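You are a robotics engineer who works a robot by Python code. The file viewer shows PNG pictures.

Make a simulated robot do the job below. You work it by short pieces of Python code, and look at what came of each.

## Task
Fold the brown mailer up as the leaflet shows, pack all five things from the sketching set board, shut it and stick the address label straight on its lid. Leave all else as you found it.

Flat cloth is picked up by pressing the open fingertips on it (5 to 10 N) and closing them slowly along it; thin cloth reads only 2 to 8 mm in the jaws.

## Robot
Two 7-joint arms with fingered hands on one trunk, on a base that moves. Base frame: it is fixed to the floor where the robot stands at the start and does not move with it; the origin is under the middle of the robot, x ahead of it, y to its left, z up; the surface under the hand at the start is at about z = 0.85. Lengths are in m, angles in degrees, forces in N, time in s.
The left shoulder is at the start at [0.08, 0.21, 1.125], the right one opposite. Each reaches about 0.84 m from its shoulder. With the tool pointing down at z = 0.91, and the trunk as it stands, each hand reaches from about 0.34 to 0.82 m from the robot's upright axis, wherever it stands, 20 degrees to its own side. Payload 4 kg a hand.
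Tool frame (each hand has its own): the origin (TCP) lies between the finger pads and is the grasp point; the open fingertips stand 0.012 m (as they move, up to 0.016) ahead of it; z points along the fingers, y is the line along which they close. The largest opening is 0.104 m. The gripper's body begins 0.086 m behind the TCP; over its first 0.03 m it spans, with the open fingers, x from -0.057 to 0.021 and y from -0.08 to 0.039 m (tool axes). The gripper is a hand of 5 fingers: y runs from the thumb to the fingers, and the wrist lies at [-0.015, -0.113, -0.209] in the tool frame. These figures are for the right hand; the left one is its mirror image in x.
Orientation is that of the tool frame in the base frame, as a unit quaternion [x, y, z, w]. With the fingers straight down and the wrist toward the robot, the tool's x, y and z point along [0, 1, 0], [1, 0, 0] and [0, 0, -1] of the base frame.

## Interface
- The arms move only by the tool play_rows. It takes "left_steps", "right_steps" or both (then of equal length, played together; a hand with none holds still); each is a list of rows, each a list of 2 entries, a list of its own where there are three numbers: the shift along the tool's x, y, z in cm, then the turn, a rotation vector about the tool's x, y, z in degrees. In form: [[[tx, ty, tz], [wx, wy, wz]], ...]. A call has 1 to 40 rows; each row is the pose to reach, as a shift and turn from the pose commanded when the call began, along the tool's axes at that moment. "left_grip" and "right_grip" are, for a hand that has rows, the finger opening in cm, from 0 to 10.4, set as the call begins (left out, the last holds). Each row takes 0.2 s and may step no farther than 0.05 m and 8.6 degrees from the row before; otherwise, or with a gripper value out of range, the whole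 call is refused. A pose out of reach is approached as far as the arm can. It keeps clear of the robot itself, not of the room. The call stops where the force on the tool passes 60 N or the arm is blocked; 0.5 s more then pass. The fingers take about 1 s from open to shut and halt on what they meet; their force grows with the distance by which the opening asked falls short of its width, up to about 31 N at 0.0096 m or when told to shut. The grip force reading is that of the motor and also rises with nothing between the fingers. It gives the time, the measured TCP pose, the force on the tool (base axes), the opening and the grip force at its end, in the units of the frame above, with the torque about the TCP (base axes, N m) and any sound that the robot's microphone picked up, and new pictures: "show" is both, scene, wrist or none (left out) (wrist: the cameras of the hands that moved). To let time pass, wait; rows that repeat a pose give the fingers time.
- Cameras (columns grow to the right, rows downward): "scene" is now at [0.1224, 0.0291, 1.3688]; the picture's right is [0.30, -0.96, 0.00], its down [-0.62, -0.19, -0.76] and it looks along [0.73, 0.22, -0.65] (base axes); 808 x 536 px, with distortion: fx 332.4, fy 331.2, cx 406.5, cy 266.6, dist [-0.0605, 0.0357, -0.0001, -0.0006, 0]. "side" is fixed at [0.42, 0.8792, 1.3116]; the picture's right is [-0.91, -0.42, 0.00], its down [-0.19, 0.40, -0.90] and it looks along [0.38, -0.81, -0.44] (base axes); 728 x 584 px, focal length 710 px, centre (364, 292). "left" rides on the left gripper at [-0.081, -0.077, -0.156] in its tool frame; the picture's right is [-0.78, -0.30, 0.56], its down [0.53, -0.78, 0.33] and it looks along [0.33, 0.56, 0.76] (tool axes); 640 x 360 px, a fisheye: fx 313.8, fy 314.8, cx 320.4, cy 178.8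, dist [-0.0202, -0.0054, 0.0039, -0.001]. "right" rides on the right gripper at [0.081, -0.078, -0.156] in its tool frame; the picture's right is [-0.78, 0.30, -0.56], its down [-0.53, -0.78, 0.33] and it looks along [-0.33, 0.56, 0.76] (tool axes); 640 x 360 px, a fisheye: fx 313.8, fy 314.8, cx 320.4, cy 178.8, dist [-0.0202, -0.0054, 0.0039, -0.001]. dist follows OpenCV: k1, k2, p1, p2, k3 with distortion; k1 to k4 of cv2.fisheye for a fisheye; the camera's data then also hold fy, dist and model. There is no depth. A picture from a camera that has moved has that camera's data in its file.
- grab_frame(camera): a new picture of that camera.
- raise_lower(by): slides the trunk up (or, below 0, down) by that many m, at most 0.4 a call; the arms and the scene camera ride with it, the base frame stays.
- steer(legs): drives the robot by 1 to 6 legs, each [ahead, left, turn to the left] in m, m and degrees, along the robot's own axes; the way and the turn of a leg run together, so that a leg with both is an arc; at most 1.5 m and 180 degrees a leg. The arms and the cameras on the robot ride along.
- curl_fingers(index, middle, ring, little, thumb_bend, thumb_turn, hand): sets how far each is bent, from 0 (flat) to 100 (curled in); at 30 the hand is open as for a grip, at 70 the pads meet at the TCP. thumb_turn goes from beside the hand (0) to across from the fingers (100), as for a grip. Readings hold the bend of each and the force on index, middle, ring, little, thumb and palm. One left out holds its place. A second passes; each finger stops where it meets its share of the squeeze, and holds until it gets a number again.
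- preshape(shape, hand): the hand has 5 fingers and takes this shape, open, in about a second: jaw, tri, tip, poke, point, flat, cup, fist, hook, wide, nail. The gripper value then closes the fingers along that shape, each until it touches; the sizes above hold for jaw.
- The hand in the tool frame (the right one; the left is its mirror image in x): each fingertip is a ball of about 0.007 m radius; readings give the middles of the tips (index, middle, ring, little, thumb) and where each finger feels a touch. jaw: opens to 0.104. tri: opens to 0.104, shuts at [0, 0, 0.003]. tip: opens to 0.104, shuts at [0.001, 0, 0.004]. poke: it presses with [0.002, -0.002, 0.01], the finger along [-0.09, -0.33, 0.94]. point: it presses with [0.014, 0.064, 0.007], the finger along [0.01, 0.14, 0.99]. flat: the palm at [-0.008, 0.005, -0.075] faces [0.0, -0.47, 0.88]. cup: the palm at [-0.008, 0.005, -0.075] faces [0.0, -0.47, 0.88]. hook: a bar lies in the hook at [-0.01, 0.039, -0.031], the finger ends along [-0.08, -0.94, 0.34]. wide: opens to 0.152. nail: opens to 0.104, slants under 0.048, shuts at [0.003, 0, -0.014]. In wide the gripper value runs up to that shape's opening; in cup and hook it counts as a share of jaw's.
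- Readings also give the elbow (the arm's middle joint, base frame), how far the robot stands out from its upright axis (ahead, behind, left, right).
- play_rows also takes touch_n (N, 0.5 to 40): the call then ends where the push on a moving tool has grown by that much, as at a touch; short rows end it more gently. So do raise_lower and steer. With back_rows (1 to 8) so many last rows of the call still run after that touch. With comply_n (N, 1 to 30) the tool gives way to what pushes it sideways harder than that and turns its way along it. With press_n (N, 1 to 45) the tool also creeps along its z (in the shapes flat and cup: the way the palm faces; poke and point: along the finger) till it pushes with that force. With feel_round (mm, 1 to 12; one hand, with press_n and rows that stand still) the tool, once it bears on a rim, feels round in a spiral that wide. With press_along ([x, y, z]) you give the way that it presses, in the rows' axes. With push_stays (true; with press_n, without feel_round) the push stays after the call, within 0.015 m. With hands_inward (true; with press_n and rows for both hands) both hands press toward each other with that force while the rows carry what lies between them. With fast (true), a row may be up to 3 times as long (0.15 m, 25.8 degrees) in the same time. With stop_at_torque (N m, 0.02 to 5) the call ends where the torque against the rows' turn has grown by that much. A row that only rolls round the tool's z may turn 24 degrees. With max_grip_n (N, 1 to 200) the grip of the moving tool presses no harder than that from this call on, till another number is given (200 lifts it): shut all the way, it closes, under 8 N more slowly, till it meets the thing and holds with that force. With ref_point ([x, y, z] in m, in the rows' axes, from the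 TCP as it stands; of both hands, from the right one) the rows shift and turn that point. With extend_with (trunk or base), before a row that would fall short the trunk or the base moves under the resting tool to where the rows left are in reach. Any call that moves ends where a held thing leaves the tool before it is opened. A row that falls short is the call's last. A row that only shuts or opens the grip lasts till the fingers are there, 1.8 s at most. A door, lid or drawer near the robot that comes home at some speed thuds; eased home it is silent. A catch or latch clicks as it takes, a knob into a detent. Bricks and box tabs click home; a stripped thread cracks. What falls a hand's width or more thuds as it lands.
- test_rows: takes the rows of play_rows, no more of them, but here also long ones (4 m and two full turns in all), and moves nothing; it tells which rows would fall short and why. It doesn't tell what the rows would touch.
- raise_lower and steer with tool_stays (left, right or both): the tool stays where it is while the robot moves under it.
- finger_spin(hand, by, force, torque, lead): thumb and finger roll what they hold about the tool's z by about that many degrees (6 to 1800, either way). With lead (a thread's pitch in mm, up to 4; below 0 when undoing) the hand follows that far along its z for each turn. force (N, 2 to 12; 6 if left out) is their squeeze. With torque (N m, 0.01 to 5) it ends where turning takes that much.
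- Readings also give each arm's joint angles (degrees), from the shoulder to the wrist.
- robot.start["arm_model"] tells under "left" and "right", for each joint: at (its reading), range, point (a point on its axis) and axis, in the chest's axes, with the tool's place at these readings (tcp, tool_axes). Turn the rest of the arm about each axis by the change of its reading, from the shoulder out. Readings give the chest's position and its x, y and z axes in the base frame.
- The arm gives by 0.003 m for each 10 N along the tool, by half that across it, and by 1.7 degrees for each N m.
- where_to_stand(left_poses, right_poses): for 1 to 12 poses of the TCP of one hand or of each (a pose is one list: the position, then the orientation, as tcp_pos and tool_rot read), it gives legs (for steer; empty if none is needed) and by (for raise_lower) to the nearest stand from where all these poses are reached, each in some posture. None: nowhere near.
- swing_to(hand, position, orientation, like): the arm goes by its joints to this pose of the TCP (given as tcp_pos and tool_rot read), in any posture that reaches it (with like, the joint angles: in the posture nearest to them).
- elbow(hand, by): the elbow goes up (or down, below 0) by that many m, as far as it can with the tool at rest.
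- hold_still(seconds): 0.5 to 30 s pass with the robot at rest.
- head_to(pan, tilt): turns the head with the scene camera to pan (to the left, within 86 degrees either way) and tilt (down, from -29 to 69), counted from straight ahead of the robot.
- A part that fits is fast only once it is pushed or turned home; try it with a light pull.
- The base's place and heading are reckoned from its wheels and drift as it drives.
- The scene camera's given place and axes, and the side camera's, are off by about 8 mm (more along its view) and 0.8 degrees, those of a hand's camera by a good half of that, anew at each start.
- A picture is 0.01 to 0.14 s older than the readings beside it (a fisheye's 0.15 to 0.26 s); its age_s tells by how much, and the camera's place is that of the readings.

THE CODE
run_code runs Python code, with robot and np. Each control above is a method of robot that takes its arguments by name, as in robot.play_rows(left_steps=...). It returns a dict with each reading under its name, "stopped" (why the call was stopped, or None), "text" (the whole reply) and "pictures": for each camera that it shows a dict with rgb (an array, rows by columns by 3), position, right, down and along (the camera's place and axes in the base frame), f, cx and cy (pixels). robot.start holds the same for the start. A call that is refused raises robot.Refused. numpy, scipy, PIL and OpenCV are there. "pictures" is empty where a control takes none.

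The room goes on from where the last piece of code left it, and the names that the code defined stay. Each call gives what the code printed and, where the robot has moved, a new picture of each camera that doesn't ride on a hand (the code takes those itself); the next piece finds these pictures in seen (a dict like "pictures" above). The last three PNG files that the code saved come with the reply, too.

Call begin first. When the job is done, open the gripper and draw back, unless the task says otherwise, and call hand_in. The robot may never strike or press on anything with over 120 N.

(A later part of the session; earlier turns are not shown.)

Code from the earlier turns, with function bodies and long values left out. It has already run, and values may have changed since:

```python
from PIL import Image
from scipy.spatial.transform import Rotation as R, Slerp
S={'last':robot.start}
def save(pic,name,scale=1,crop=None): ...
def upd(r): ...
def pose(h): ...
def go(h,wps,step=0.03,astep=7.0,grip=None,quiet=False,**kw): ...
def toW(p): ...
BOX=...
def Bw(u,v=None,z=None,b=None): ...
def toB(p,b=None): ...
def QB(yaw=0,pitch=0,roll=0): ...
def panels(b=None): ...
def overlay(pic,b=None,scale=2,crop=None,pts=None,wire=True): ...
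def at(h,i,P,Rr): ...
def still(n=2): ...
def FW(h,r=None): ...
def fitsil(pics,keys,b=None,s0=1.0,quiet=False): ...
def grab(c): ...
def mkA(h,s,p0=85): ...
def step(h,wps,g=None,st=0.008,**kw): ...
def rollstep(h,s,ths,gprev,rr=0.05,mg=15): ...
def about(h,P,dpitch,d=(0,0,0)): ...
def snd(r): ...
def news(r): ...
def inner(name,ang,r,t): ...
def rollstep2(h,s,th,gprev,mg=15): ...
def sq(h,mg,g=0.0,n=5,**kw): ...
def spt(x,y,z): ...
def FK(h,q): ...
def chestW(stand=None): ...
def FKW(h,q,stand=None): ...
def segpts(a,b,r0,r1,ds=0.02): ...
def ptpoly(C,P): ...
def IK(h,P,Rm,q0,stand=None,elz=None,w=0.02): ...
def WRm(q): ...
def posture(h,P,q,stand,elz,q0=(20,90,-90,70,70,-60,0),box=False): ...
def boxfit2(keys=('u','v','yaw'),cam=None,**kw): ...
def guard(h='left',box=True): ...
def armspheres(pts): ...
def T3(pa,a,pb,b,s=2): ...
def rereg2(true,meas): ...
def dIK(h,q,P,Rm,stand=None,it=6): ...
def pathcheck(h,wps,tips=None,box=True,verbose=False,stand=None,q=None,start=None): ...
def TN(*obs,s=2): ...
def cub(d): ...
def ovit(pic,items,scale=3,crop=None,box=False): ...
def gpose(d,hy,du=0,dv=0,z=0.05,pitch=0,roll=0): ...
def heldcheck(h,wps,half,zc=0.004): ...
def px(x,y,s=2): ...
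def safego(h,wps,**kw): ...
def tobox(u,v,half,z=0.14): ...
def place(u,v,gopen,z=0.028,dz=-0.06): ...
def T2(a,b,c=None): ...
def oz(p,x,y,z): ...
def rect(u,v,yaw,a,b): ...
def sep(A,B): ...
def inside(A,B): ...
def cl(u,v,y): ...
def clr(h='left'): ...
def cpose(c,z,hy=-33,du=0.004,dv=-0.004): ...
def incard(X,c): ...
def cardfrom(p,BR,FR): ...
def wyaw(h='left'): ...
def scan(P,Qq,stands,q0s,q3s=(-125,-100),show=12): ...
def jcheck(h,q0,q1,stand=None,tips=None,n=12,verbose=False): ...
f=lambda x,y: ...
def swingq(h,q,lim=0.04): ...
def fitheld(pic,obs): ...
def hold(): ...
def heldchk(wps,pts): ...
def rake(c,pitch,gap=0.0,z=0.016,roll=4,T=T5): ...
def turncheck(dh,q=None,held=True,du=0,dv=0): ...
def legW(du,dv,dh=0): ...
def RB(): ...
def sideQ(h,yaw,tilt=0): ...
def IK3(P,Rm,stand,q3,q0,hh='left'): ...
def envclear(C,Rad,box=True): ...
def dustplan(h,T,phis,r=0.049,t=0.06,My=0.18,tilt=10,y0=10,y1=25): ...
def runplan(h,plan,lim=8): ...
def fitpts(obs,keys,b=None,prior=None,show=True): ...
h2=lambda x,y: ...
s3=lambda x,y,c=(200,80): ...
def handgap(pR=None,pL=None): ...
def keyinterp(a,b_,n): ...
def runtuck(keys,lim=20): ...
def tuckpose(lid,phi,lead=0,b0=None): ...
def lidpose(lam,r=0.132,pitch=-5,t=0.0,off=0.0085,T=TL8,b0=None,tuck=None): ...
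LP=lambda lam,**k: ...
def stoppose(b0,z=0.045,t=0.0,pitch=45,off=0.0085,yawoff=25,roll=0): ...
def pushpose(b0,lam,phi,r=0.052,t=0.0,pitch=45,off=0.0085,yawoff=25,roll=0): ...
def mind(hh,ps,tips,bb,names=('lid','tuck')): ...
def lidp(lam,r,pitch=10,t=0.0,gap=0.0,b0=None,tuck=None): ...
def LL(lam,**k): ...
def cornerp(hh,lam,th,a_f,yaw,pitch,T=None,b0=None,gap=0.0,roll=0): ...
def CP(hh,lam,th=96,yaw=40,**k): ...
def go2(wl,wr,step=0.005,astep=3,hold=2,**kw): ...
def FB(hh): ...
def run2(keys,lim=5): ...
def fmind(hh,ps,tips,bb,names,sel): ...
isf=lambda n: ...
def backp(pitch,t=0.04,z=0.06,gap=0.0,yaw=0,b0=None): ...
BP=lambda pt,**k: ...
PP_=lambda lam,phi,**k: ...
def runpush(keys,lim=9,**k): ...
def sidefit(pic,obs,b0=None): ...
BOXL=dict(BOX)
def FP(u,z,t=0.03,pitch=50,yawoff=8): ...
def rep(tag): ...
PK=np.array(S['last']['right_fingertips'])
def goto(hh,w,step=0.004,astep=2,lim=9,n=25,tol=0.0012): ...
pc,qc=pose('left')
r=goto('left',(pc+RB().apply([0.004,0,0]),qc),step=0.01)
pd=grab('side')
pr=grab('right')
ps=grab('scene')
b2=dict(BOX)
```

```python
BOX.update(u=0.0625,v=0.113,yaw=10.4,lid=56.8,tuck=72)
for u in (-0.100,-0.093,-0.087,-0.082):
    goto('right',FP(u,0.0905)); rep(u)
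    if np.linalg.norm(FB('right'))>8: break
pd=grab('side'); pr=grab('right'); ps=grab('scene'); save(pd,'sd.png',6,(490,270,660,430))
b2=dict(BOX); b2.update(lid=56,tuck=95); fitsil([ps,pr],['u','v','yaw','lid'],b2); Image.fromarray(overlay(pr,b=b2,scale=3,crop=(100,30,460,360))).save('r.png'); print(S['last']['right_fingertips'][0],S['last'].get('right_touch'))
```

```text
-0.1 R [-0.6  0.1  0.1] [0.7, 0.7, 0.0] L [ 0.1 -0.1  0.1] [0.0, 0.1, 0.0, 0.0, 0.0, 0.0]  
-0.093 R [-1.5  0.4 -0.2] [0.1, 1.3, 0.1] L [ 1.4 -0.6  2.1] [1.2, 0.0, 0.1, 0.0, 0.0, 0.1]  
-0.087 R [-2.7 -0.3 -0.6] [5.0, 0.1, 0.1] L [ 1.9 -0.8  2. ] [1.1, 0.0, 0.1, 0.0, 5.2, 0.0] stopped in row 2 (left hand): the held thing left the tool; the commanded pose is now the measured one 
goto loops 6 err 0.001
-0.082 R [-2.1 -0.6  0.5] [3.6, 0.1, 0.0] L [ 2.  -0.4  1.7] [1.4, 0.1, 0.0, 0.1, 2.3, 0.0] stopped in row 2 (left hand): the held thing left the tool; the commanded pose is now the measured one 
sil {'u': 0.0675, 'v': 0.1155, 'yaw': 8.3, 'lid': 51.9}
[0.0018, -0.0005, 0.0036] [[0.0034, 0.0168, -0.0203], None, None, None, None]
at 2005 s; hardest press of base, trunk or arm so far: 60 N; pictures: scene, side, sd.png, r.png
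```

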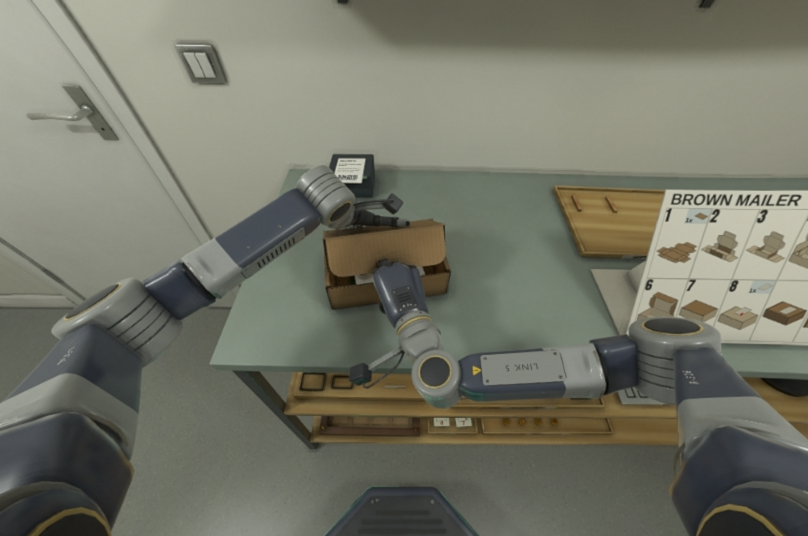

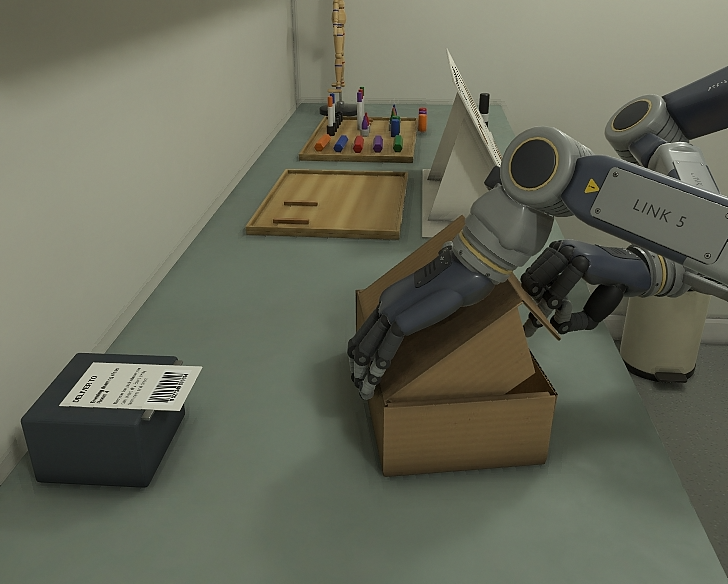

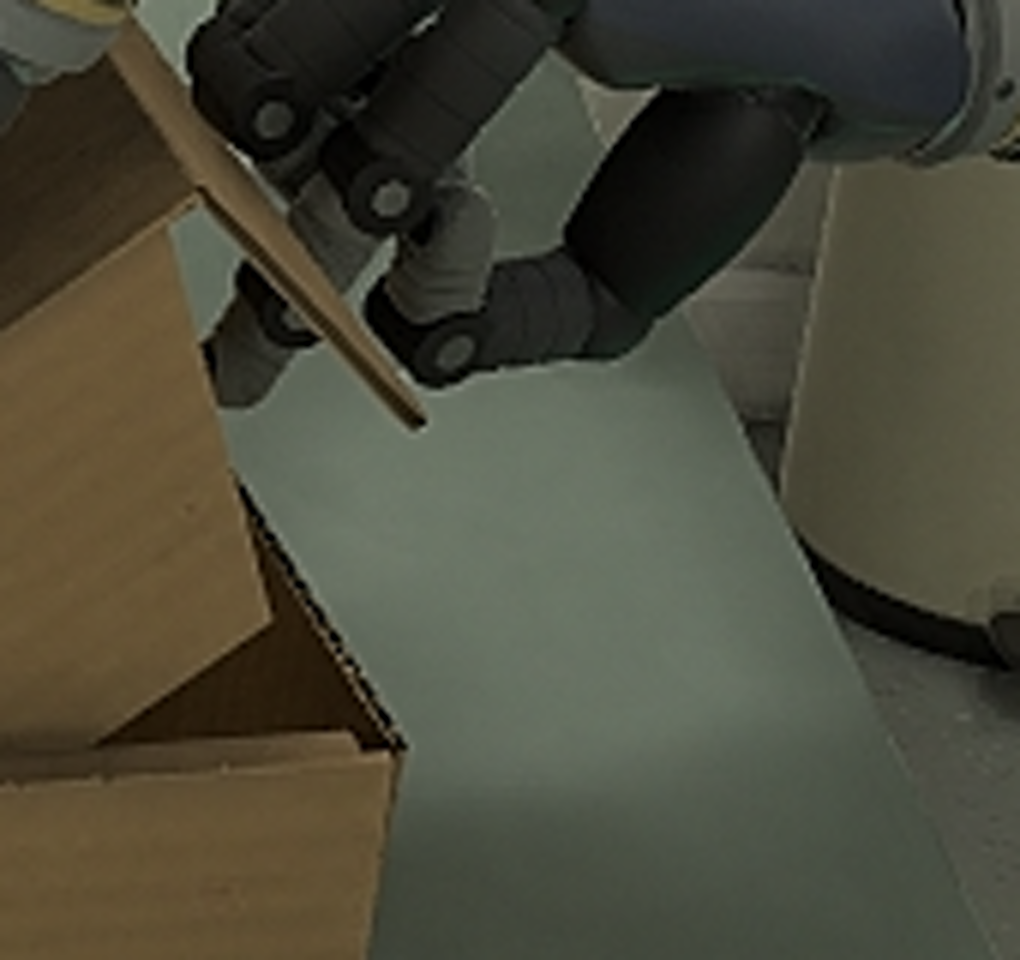

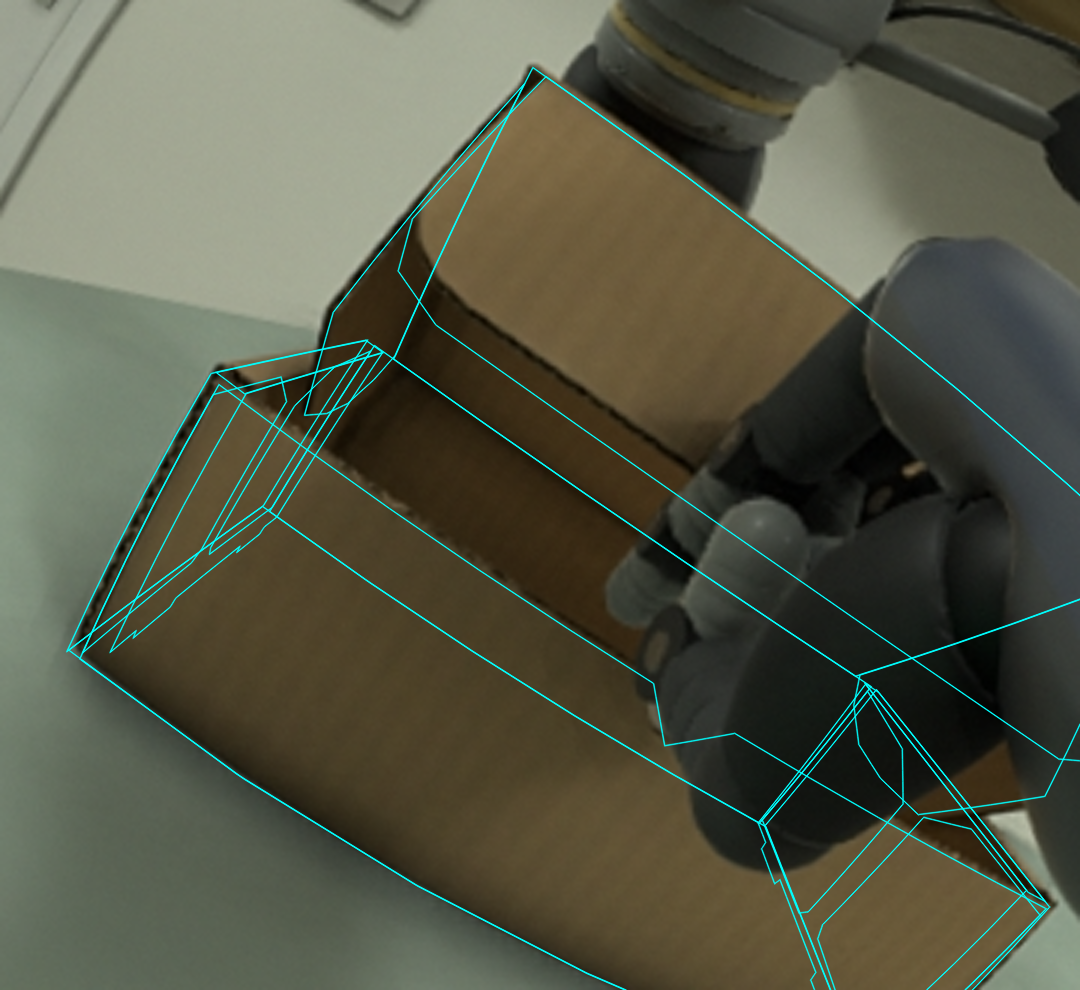

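```python
goto('right',FP(-0.10,0.092),step=0.006); goto('right',FP(-0.14,0.10),step=0.008); rep('out')
BOX.update(u=0.0675,v=0.1155,yaw=8.3,lid=52,tuck=66)
TLA=np.array(S['last']['left_fingertips']); print(TLA)
w=BP(-12,gap=-0.001,yaw=-6); print(np.round(toW(w[0]),4),np.round(toW(pose('left')[0]),4),fmind('left',w,TLA,BOX,('lid','tuck'),lambda n:not isf(n)))
goto('left',(w[0]+RB().apply([0.003,0,0]),w[1]),step=0.004,astep=2); rep('left up')
goto('right',FP(-0.145,0.15,pitch=45),step=0.012); rep('r up')
pd=grab('side'); pr=grab('right'); ps=grab('scene'); b2=dict(BOX); fitsil([ps,pr],['u','v','yaw','lid'],b2); Image.fromarray(overlay(pr,b=b2,scale=3,crop=(100,30,460,360))).save('r.png'); save(pd,'sd.png',4,(340,230,640,490))
print(fmind('left',pose('left'),S['last']['left_fingertips'],b2,('back',),isf),fmind('left',pose('left'),S['last']['left_fingertips'],b2,('lid',),lambda n:not isf(n)))
```

```text
goto loops 25 err 0.0114
out R [-0.3  0.4 -0.3] [0.0, 0.0, 0.0] L [ 0.8 -0.5  0.3] [0.5, 0.1, 0.0, 0.0, 1.0, 0.0] stopped in row 2 (left hand): the held thing left the tool; the commanded pose is now the measured one 
[[-0.0064  0.0517  0.0039]
 [ 0.0108  0.0517  0.0039]
 [ 0.0261  0.0517 -0.0005]
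 [ 0.044   0.0517 -0.0163]
 [-0.1071 -0.0417 -0.0822]]
[0.0983 0.1721 0.0741] [0.0939 0.1775 0.07  ] (0.0105, 'lid/thumb3')
left up R [-0.1 -0.1  0.1] [0.0, 0.0, 0.0] L [-0.3  0.2  0.2] [0.0, 0.1, 0.0, 0.0, 0.0, 0.1]  
r up R [-0.1 -0.   0.4] [0.0, 0.1, 0.1] L [-0.2 -0.  -0. ] [0.0, 0.1, 0.0, 0.1, 0.0, 0.0]  
sil {'u': 0.065, 'v': 0.1155, 'yaw': 7.9, 'lid': 55.4}
(0.0045, 'back/index3') (0.0197, 'lid/thumb3')
at 2032 s; hardest press of base, trunk or arm so far: 60 N; pictures: scene, side, r.png, sd.png
```

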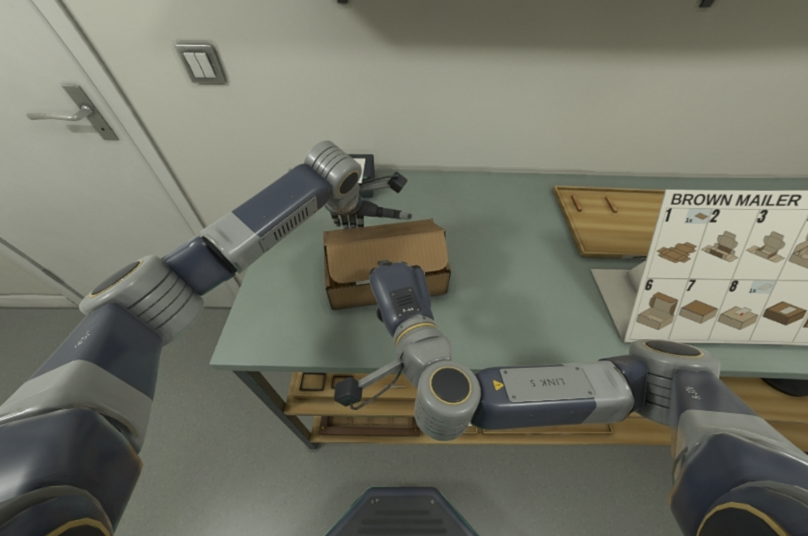

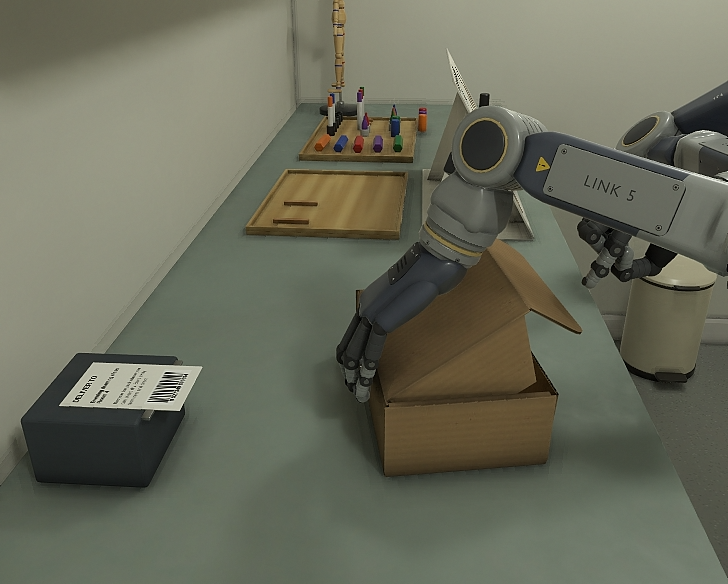

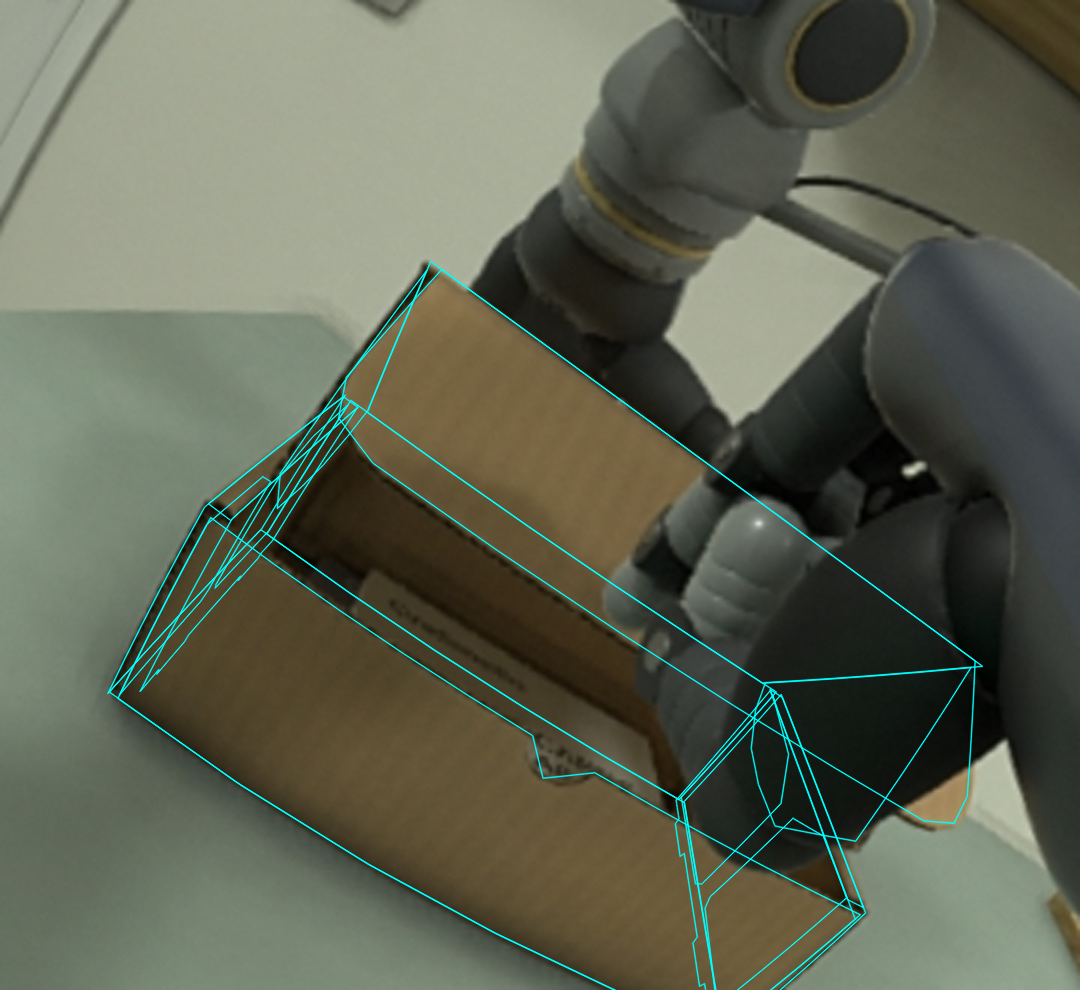

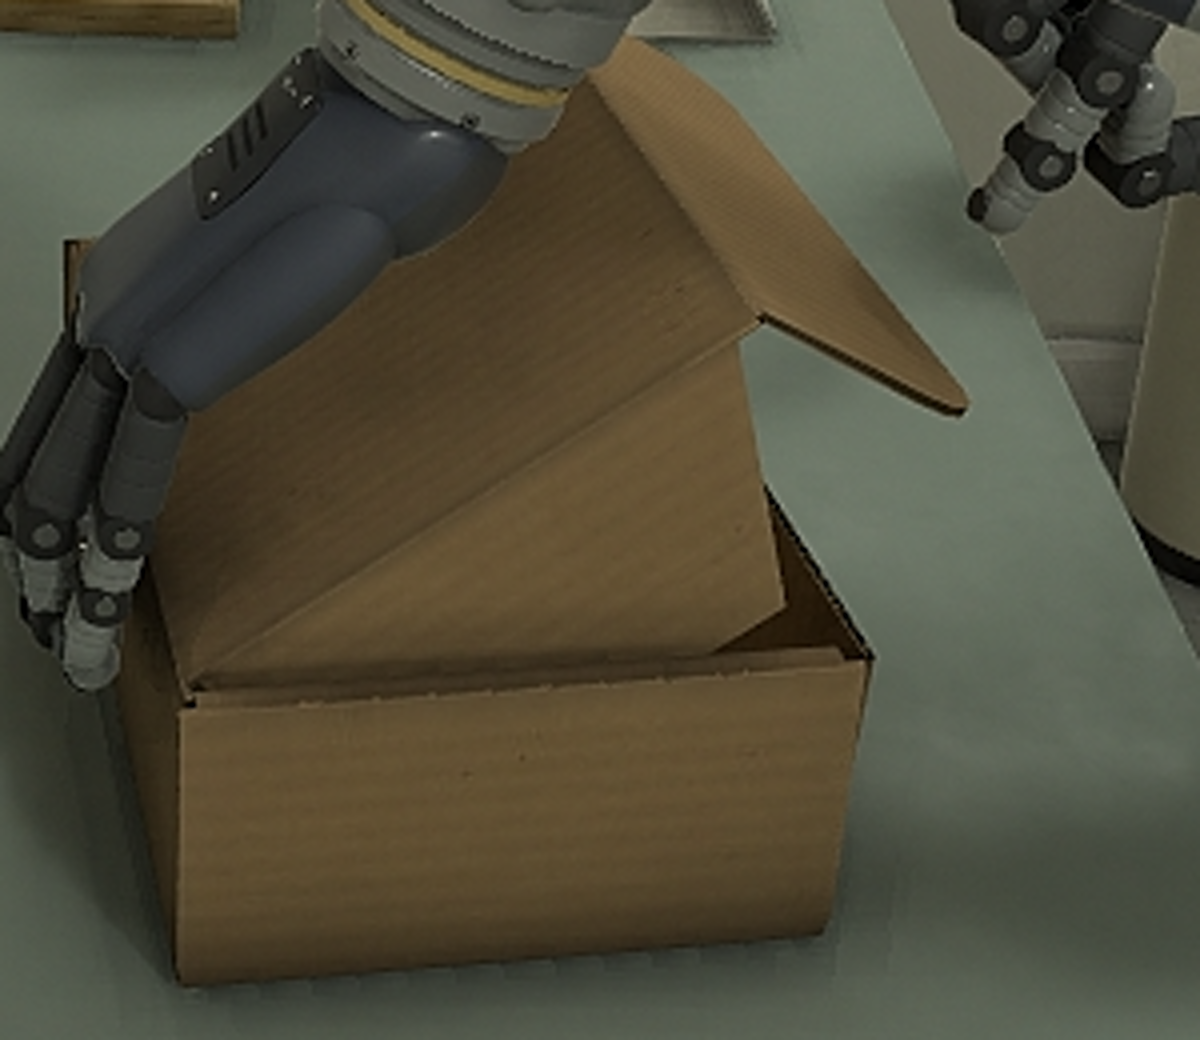

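```python
BOX.update(u=0.066,v=0.1155,yaw=8.0,lid=54.3,tuck=69)
for i in range(5):
    pc,qc=pose('left'); r=go('left',[(pc+RB().apply([-0.002,0,0]),qc)],step=0.002,quiet=True); r=upd(robot.play_rows(left_steps=still(2))); print(i,r['left_finger forces'],FB('left'))
    if max(r['left_finger forces'][:4])>0.35: break
go('right',[PP_(54.3,69,r=0.060,off=0.02,t=0.035)[0]],step=0.01,touch_n=3)
for phi in (70,80,90,97,103):
    ok=runpush([(54.3,phi)],r=np.interp(phi,[69,103],[0.060,0.056]),t=0.035)
    if not ok: break
pd=grab('side'); pr=grab('right'); ps=grab('scene'); b2=dict(BOX); b2['tuck']=100; fitsil([ps,pr],['u','v','yaw','lid'],b2); Image.fromarray(overlay(pr,b=b2,scale=3,crop=(100,30,460,360))).save('r.png'); save(pd,'sd.png',4,(340,230,640,490)); print(S['last']['right_fingertips'][0],S['last'].get('right_touch'))
```

```text
0 [0.1, 0.1, 0.0, 0.0, 0.0, 0.0] [ 0.5 -0.7  0.1]
1 [0.0, 0.0, 0.0, 0.0, 0.1, 0.0] [-0.   0.1 -0.1]
2 [0.6, 0.0, 0.0, 0.1, 0.0, 0.1] [ 0.7 -0.2  0.4]
t=2036.6 stop=None
 right: tcpW=[-0.0462  0.1323  0.158 ] F=[-0.7 -0.5 -0.3] w=0.0003 ff=[0.0, 0.0, 0.0, 0.0, 0.1, 0.1] q=[26, 52, -103, 112, -30, -71, 83] elW=[-0.26 -0.25  0.2 ]
54.3 70 R [-0.2 -0.1  0.7] [1.1, 0.0, 0.0] L [ 0.4 -0.2  0.1] [0.7, 0.0, 0.0, 0.1, 0.0, 0.0]  
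54.3 80 R [-1.2 -0.   0.9] [1.1, 0.0, 0.1] L [ 0.5 -0.6 -0.1] [0.5, 0.1, 0.0, 0.0, 0.0, 0.0]  
54.3 90 R [-2.7  0.3  0.8] [2.5, 0.0, 0.0] L [ 1.6 -0.  -0.2] [1.0, 0.4, 0.0, 0.1, 0.0, 0.0]  
54.3 97 R [-2.9  0.6  1.2] [3.2, 0.0, 0.1] L [ 1.6  0.1 -0.1] [1.2, 0.5, 0.0, 0.0, 0.0, 0.1]  
54.3 103 R [-3.3  0.6  1.1] [2.7, 0.0, 0.0] L [ 1.9 -0.3 -0.1] [1.4, 0.7, 0.0, 0.0, 0.0, 0.1]  
sil {'u': 0.0675, 'v': 0.1155, 'yaw': 7.2, 'lid': 55.8}
[0.0017, 0.0006, 0.0027] [[0.0056, 0.0052, 0.0113], None, None, None, None]
at 2045 s; hardest press of base, trunk or arm so far: 60 N; pictures: scene, side, r.png, sd.png
```

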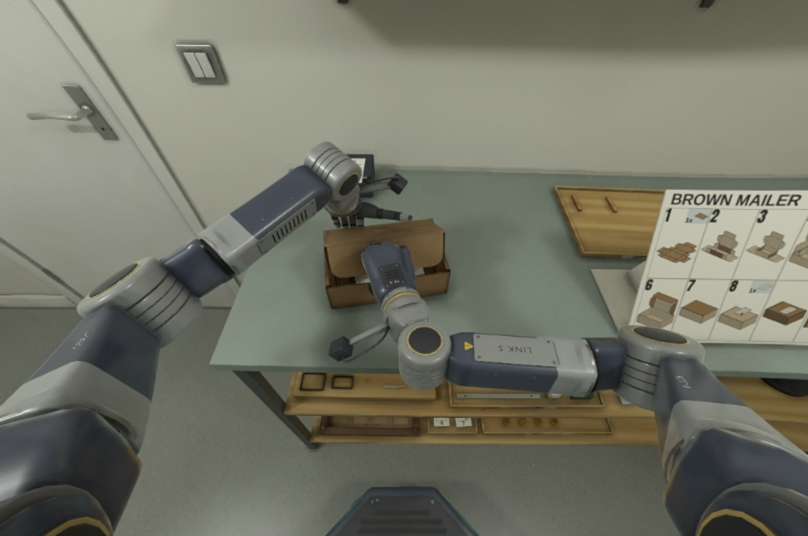

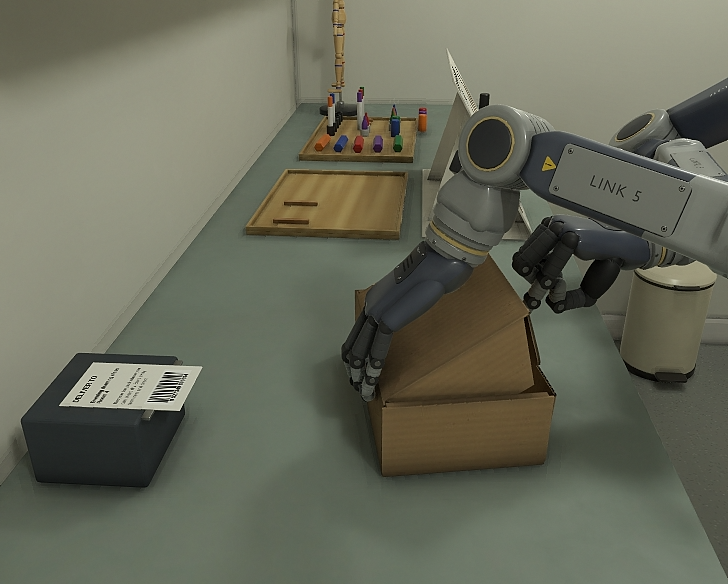

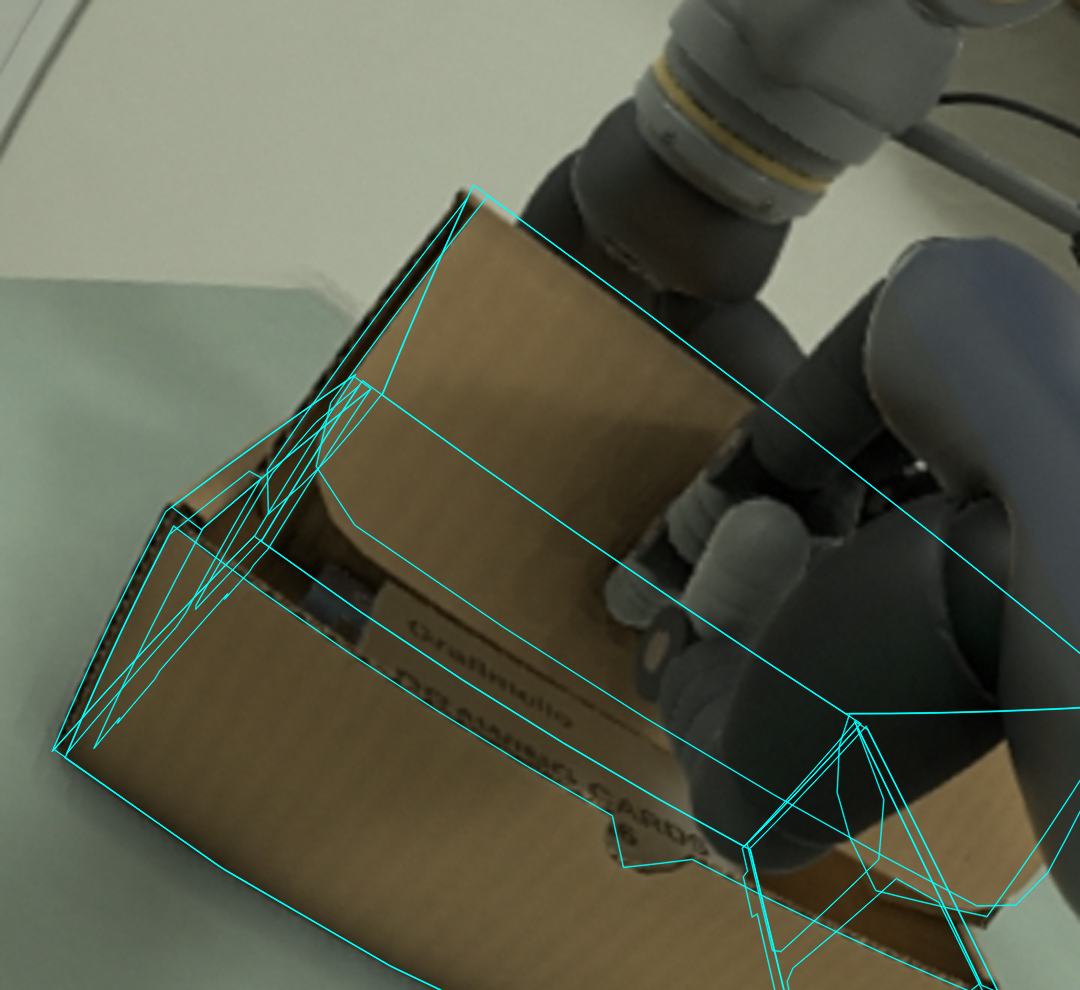

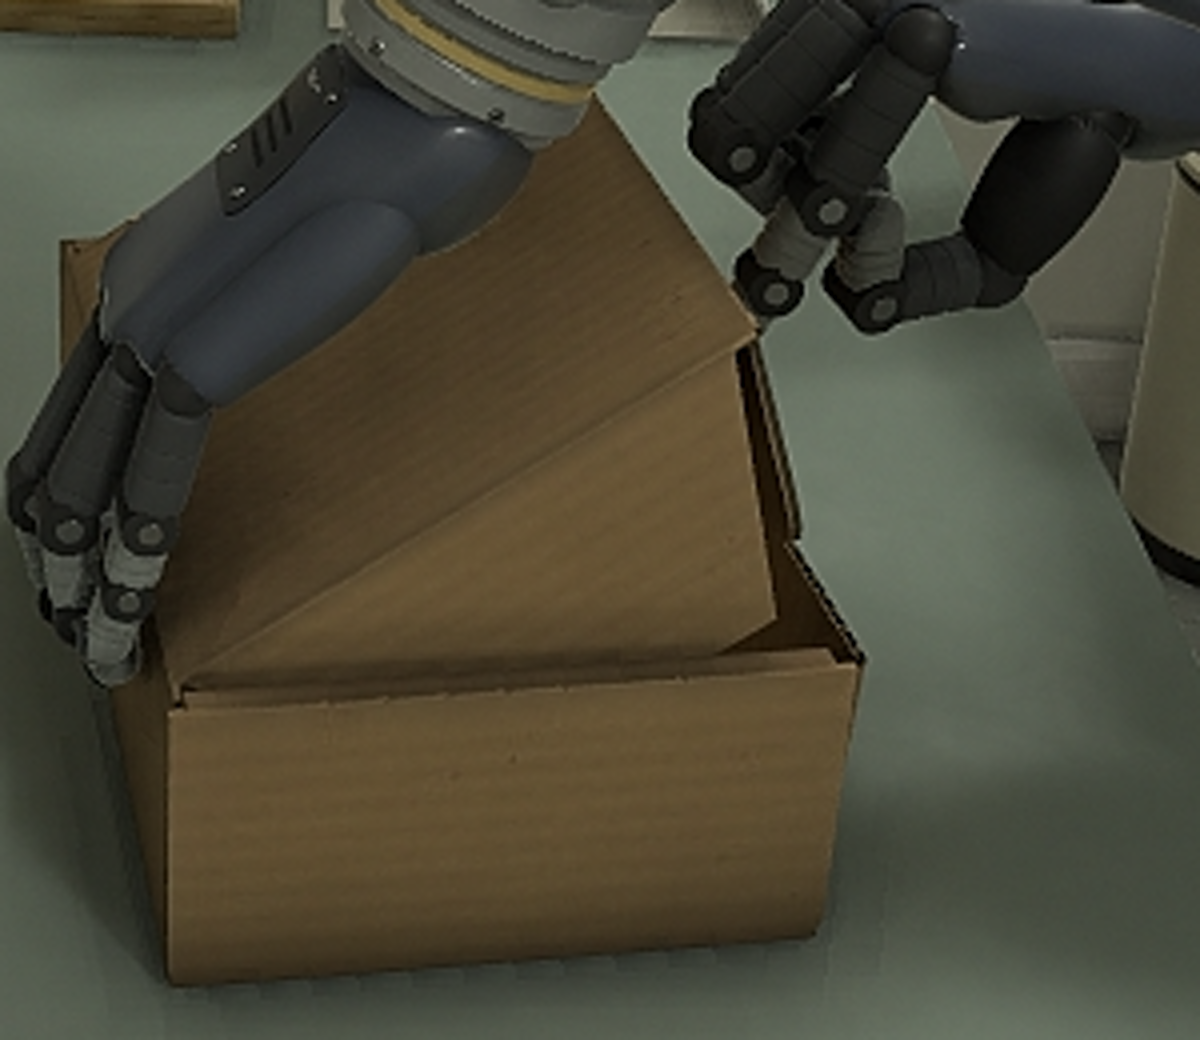

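```python
b=sidefit(pd,{'tb':(382,407.5),'bb':(382,475),'bf':(543.5,463.5),'tf':(555.5,394.6),'ridge':(529,313),'tip':(539,363)},b0=b2)
print('tip',np.round(toB(panels(b)['tuck'][3],b),4),'wall top',np.round(toB(panels(b)['front'][1],b),4))
BOX.update(u=0.0675,yaw=7.4)
tipc=lambda: pose('right')[0]+pose('right')[1].apply(S['last']['right_fingertips'][0])
panels(b); o,M=panels.FR['tuck']; print('finger in tuck frame',np.round((tipc()-o)@M,4),np.round(toB(tipc()),4))
def arcR(dl,dr=0.0):
    p,q=pose('right'); panels(); o,M=panels.FR['lid']; c=tipc(); v=c-o; v_t=(v@M[:,1])*M[:,1]; v=v-v_t
    v2=R.from_rotvec(-M[:,1]*np.radians(dl)).apply(v)*(1+dr/np.linalg.norm(v)); return (p+v2-v,q)
w=arcR(4); r=go('right',[w],step=0.003,quiet=True); rep('arc'); print(np.round(toB(tipc()),4))
pd=grab('side'); pr=grab('right'); save(pr,'r.png',3,(100,30,460,360)); save(pd,'sd.png',8,(490,290,600,420))
```

```text
sidefit lid 59.0 tuck 101.3 off [-6.7 -6.7] res [-2.1 -0.7 -3.   1.4  2.2 -0.2  2.6 -0.6 -0.3 -1.7  0.6  1.8]
tip [-0.0771 -0.09    0.0895] wall top [-0.0837 -0.121   0.0774]
finger in tuck frame [ 0.0413  0.034  -0.0078] [-0.074   0.0342  0.121 ]
arc R [-2.3 -0.3  1.5] [2.3, 0.0, 0.1] L [ 2.  -0.2  0. ] [1.4, 0.7, 0.0, 0.1, 0.1, 0.0]  
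[-0.0785  0.0347  0.1093]
at 2047 s; hardest press of base, trunk or arm so far: 60 N; pictures: scene, side, r.png, sd.png
```

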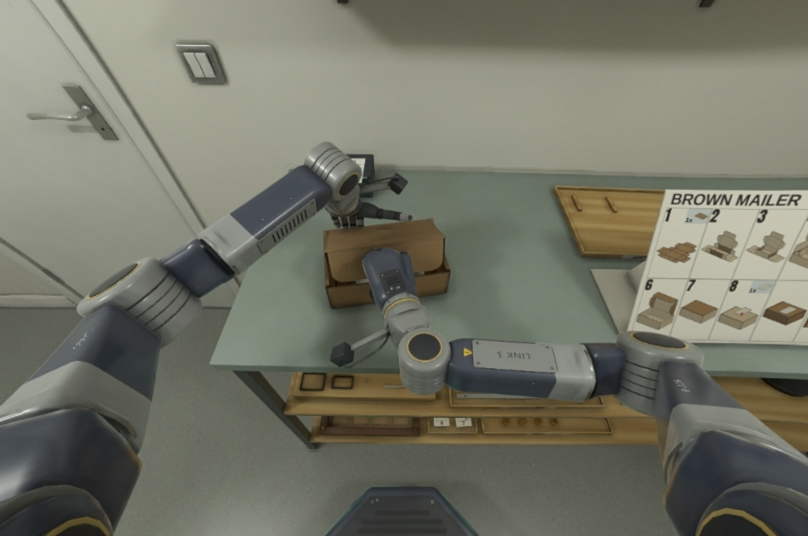

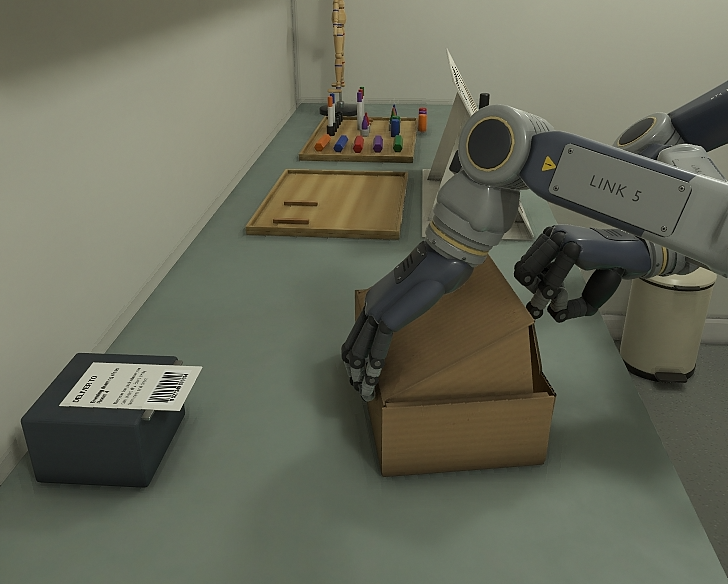

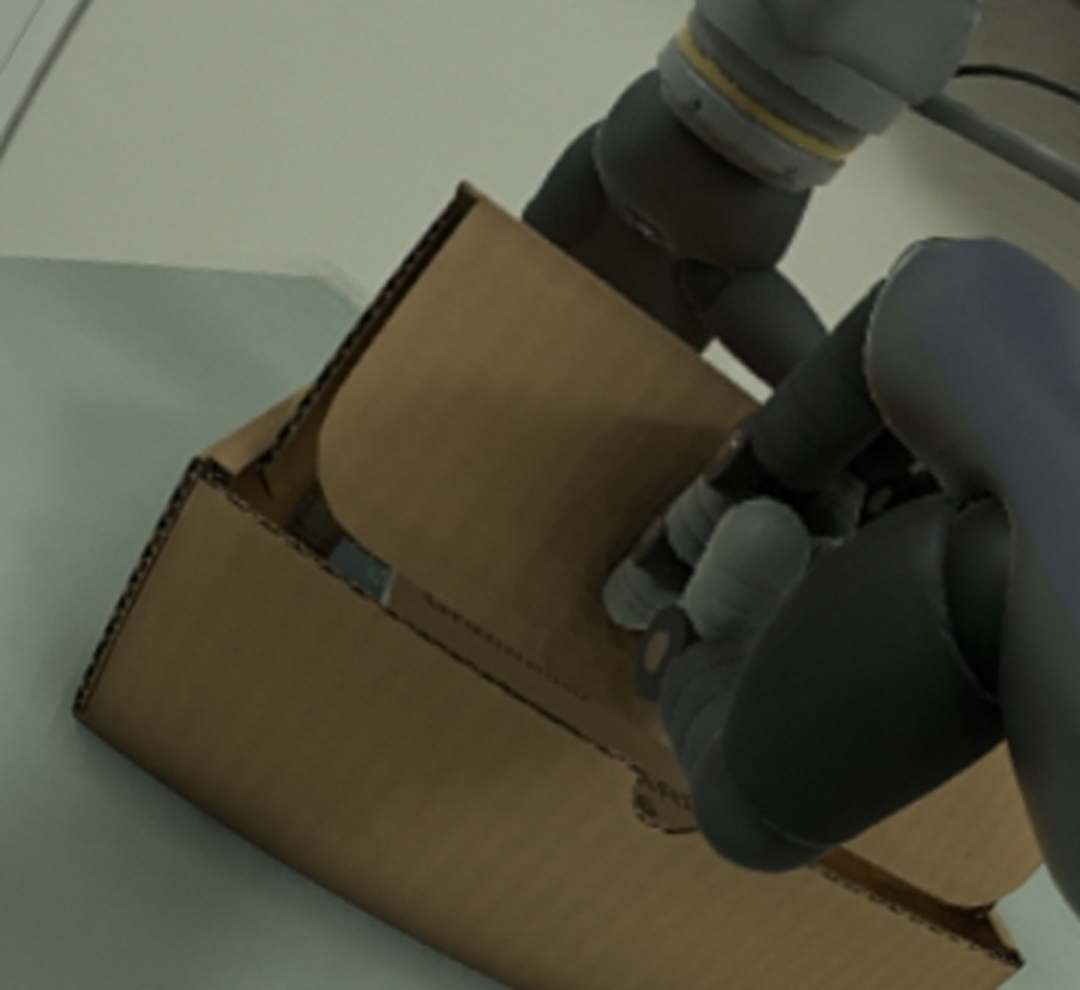

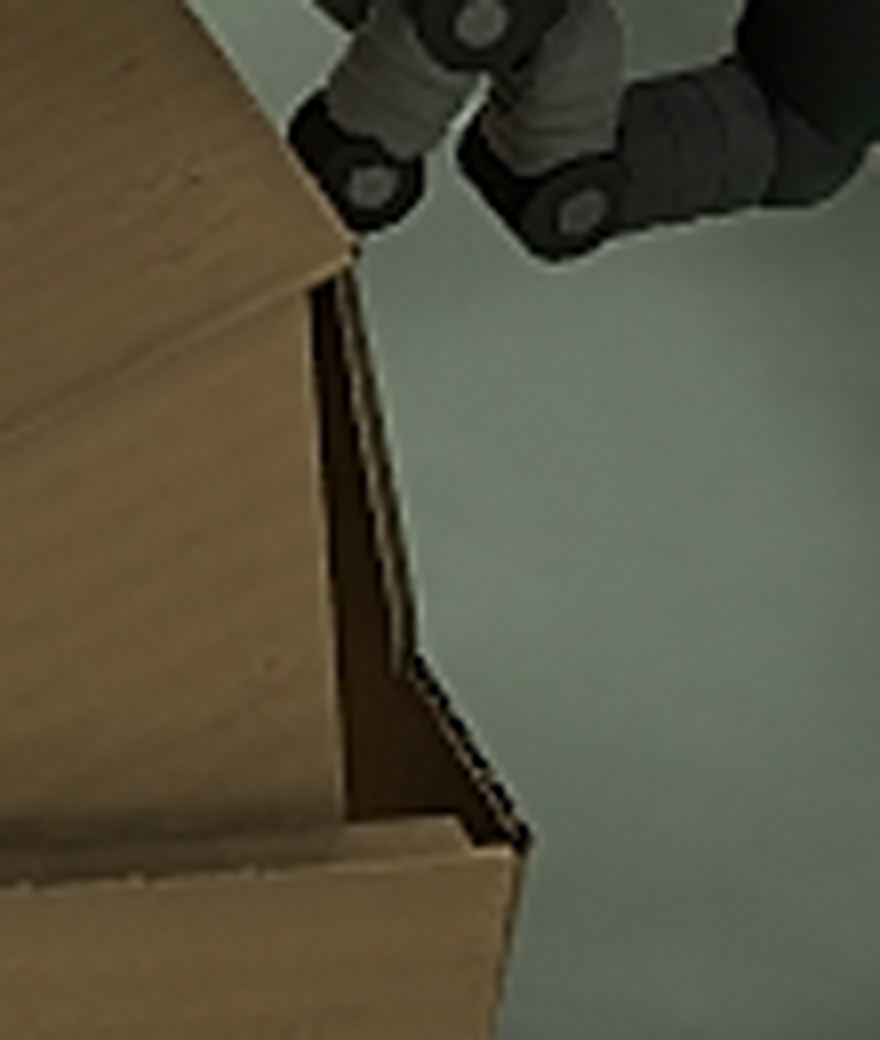

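```python
for dl,dr in ((2.5,-0.001),(2.5,0),(2,0)):
    w=arcR(dl,dr); r=go('right',[w],step=0.003,quiet=True); rep('arc'); print(np.round(toB(tipc()),4))
    if np.linalg.norm(FB('right'))>7: break
pd=grab('side'); pr=grab('right'); save(pr,'r.png',3,(100,30,460,360)); save(pd,'sd.png',8,(490,290,600,420))
```

```text
arc R [-1.8 -0.1  1.1] [2.8, 0.1, 0.1] L [1.8 0.2 0.3] [1.4, 0.6, 0.0, 0.0, 0.0, 0.0]  
[-0.078   0.0347  0.1024]
arc R [-1.7  0.2  1.4] [2.1, 0.0, 0.0] L [2.1 0.1 0.3] [1.2, 0.6, 0.0, 0.0, 0.0, 0.0]  
[-0.0759  0.0352  0.0959]
arc R [-1.8  0.   1.6] [2.1, 0.0, 0.0] L [ 1.9 -0.   0. ] [1.4, 0.6, 0.0, 0.0, 0.1, 0.0]  
[-0.0777  0.0357  0.0893]
at 2052 s; hardest press of base, trunk or arm so far: 60 N; pictures: scene, side, r.png, sd.png
```

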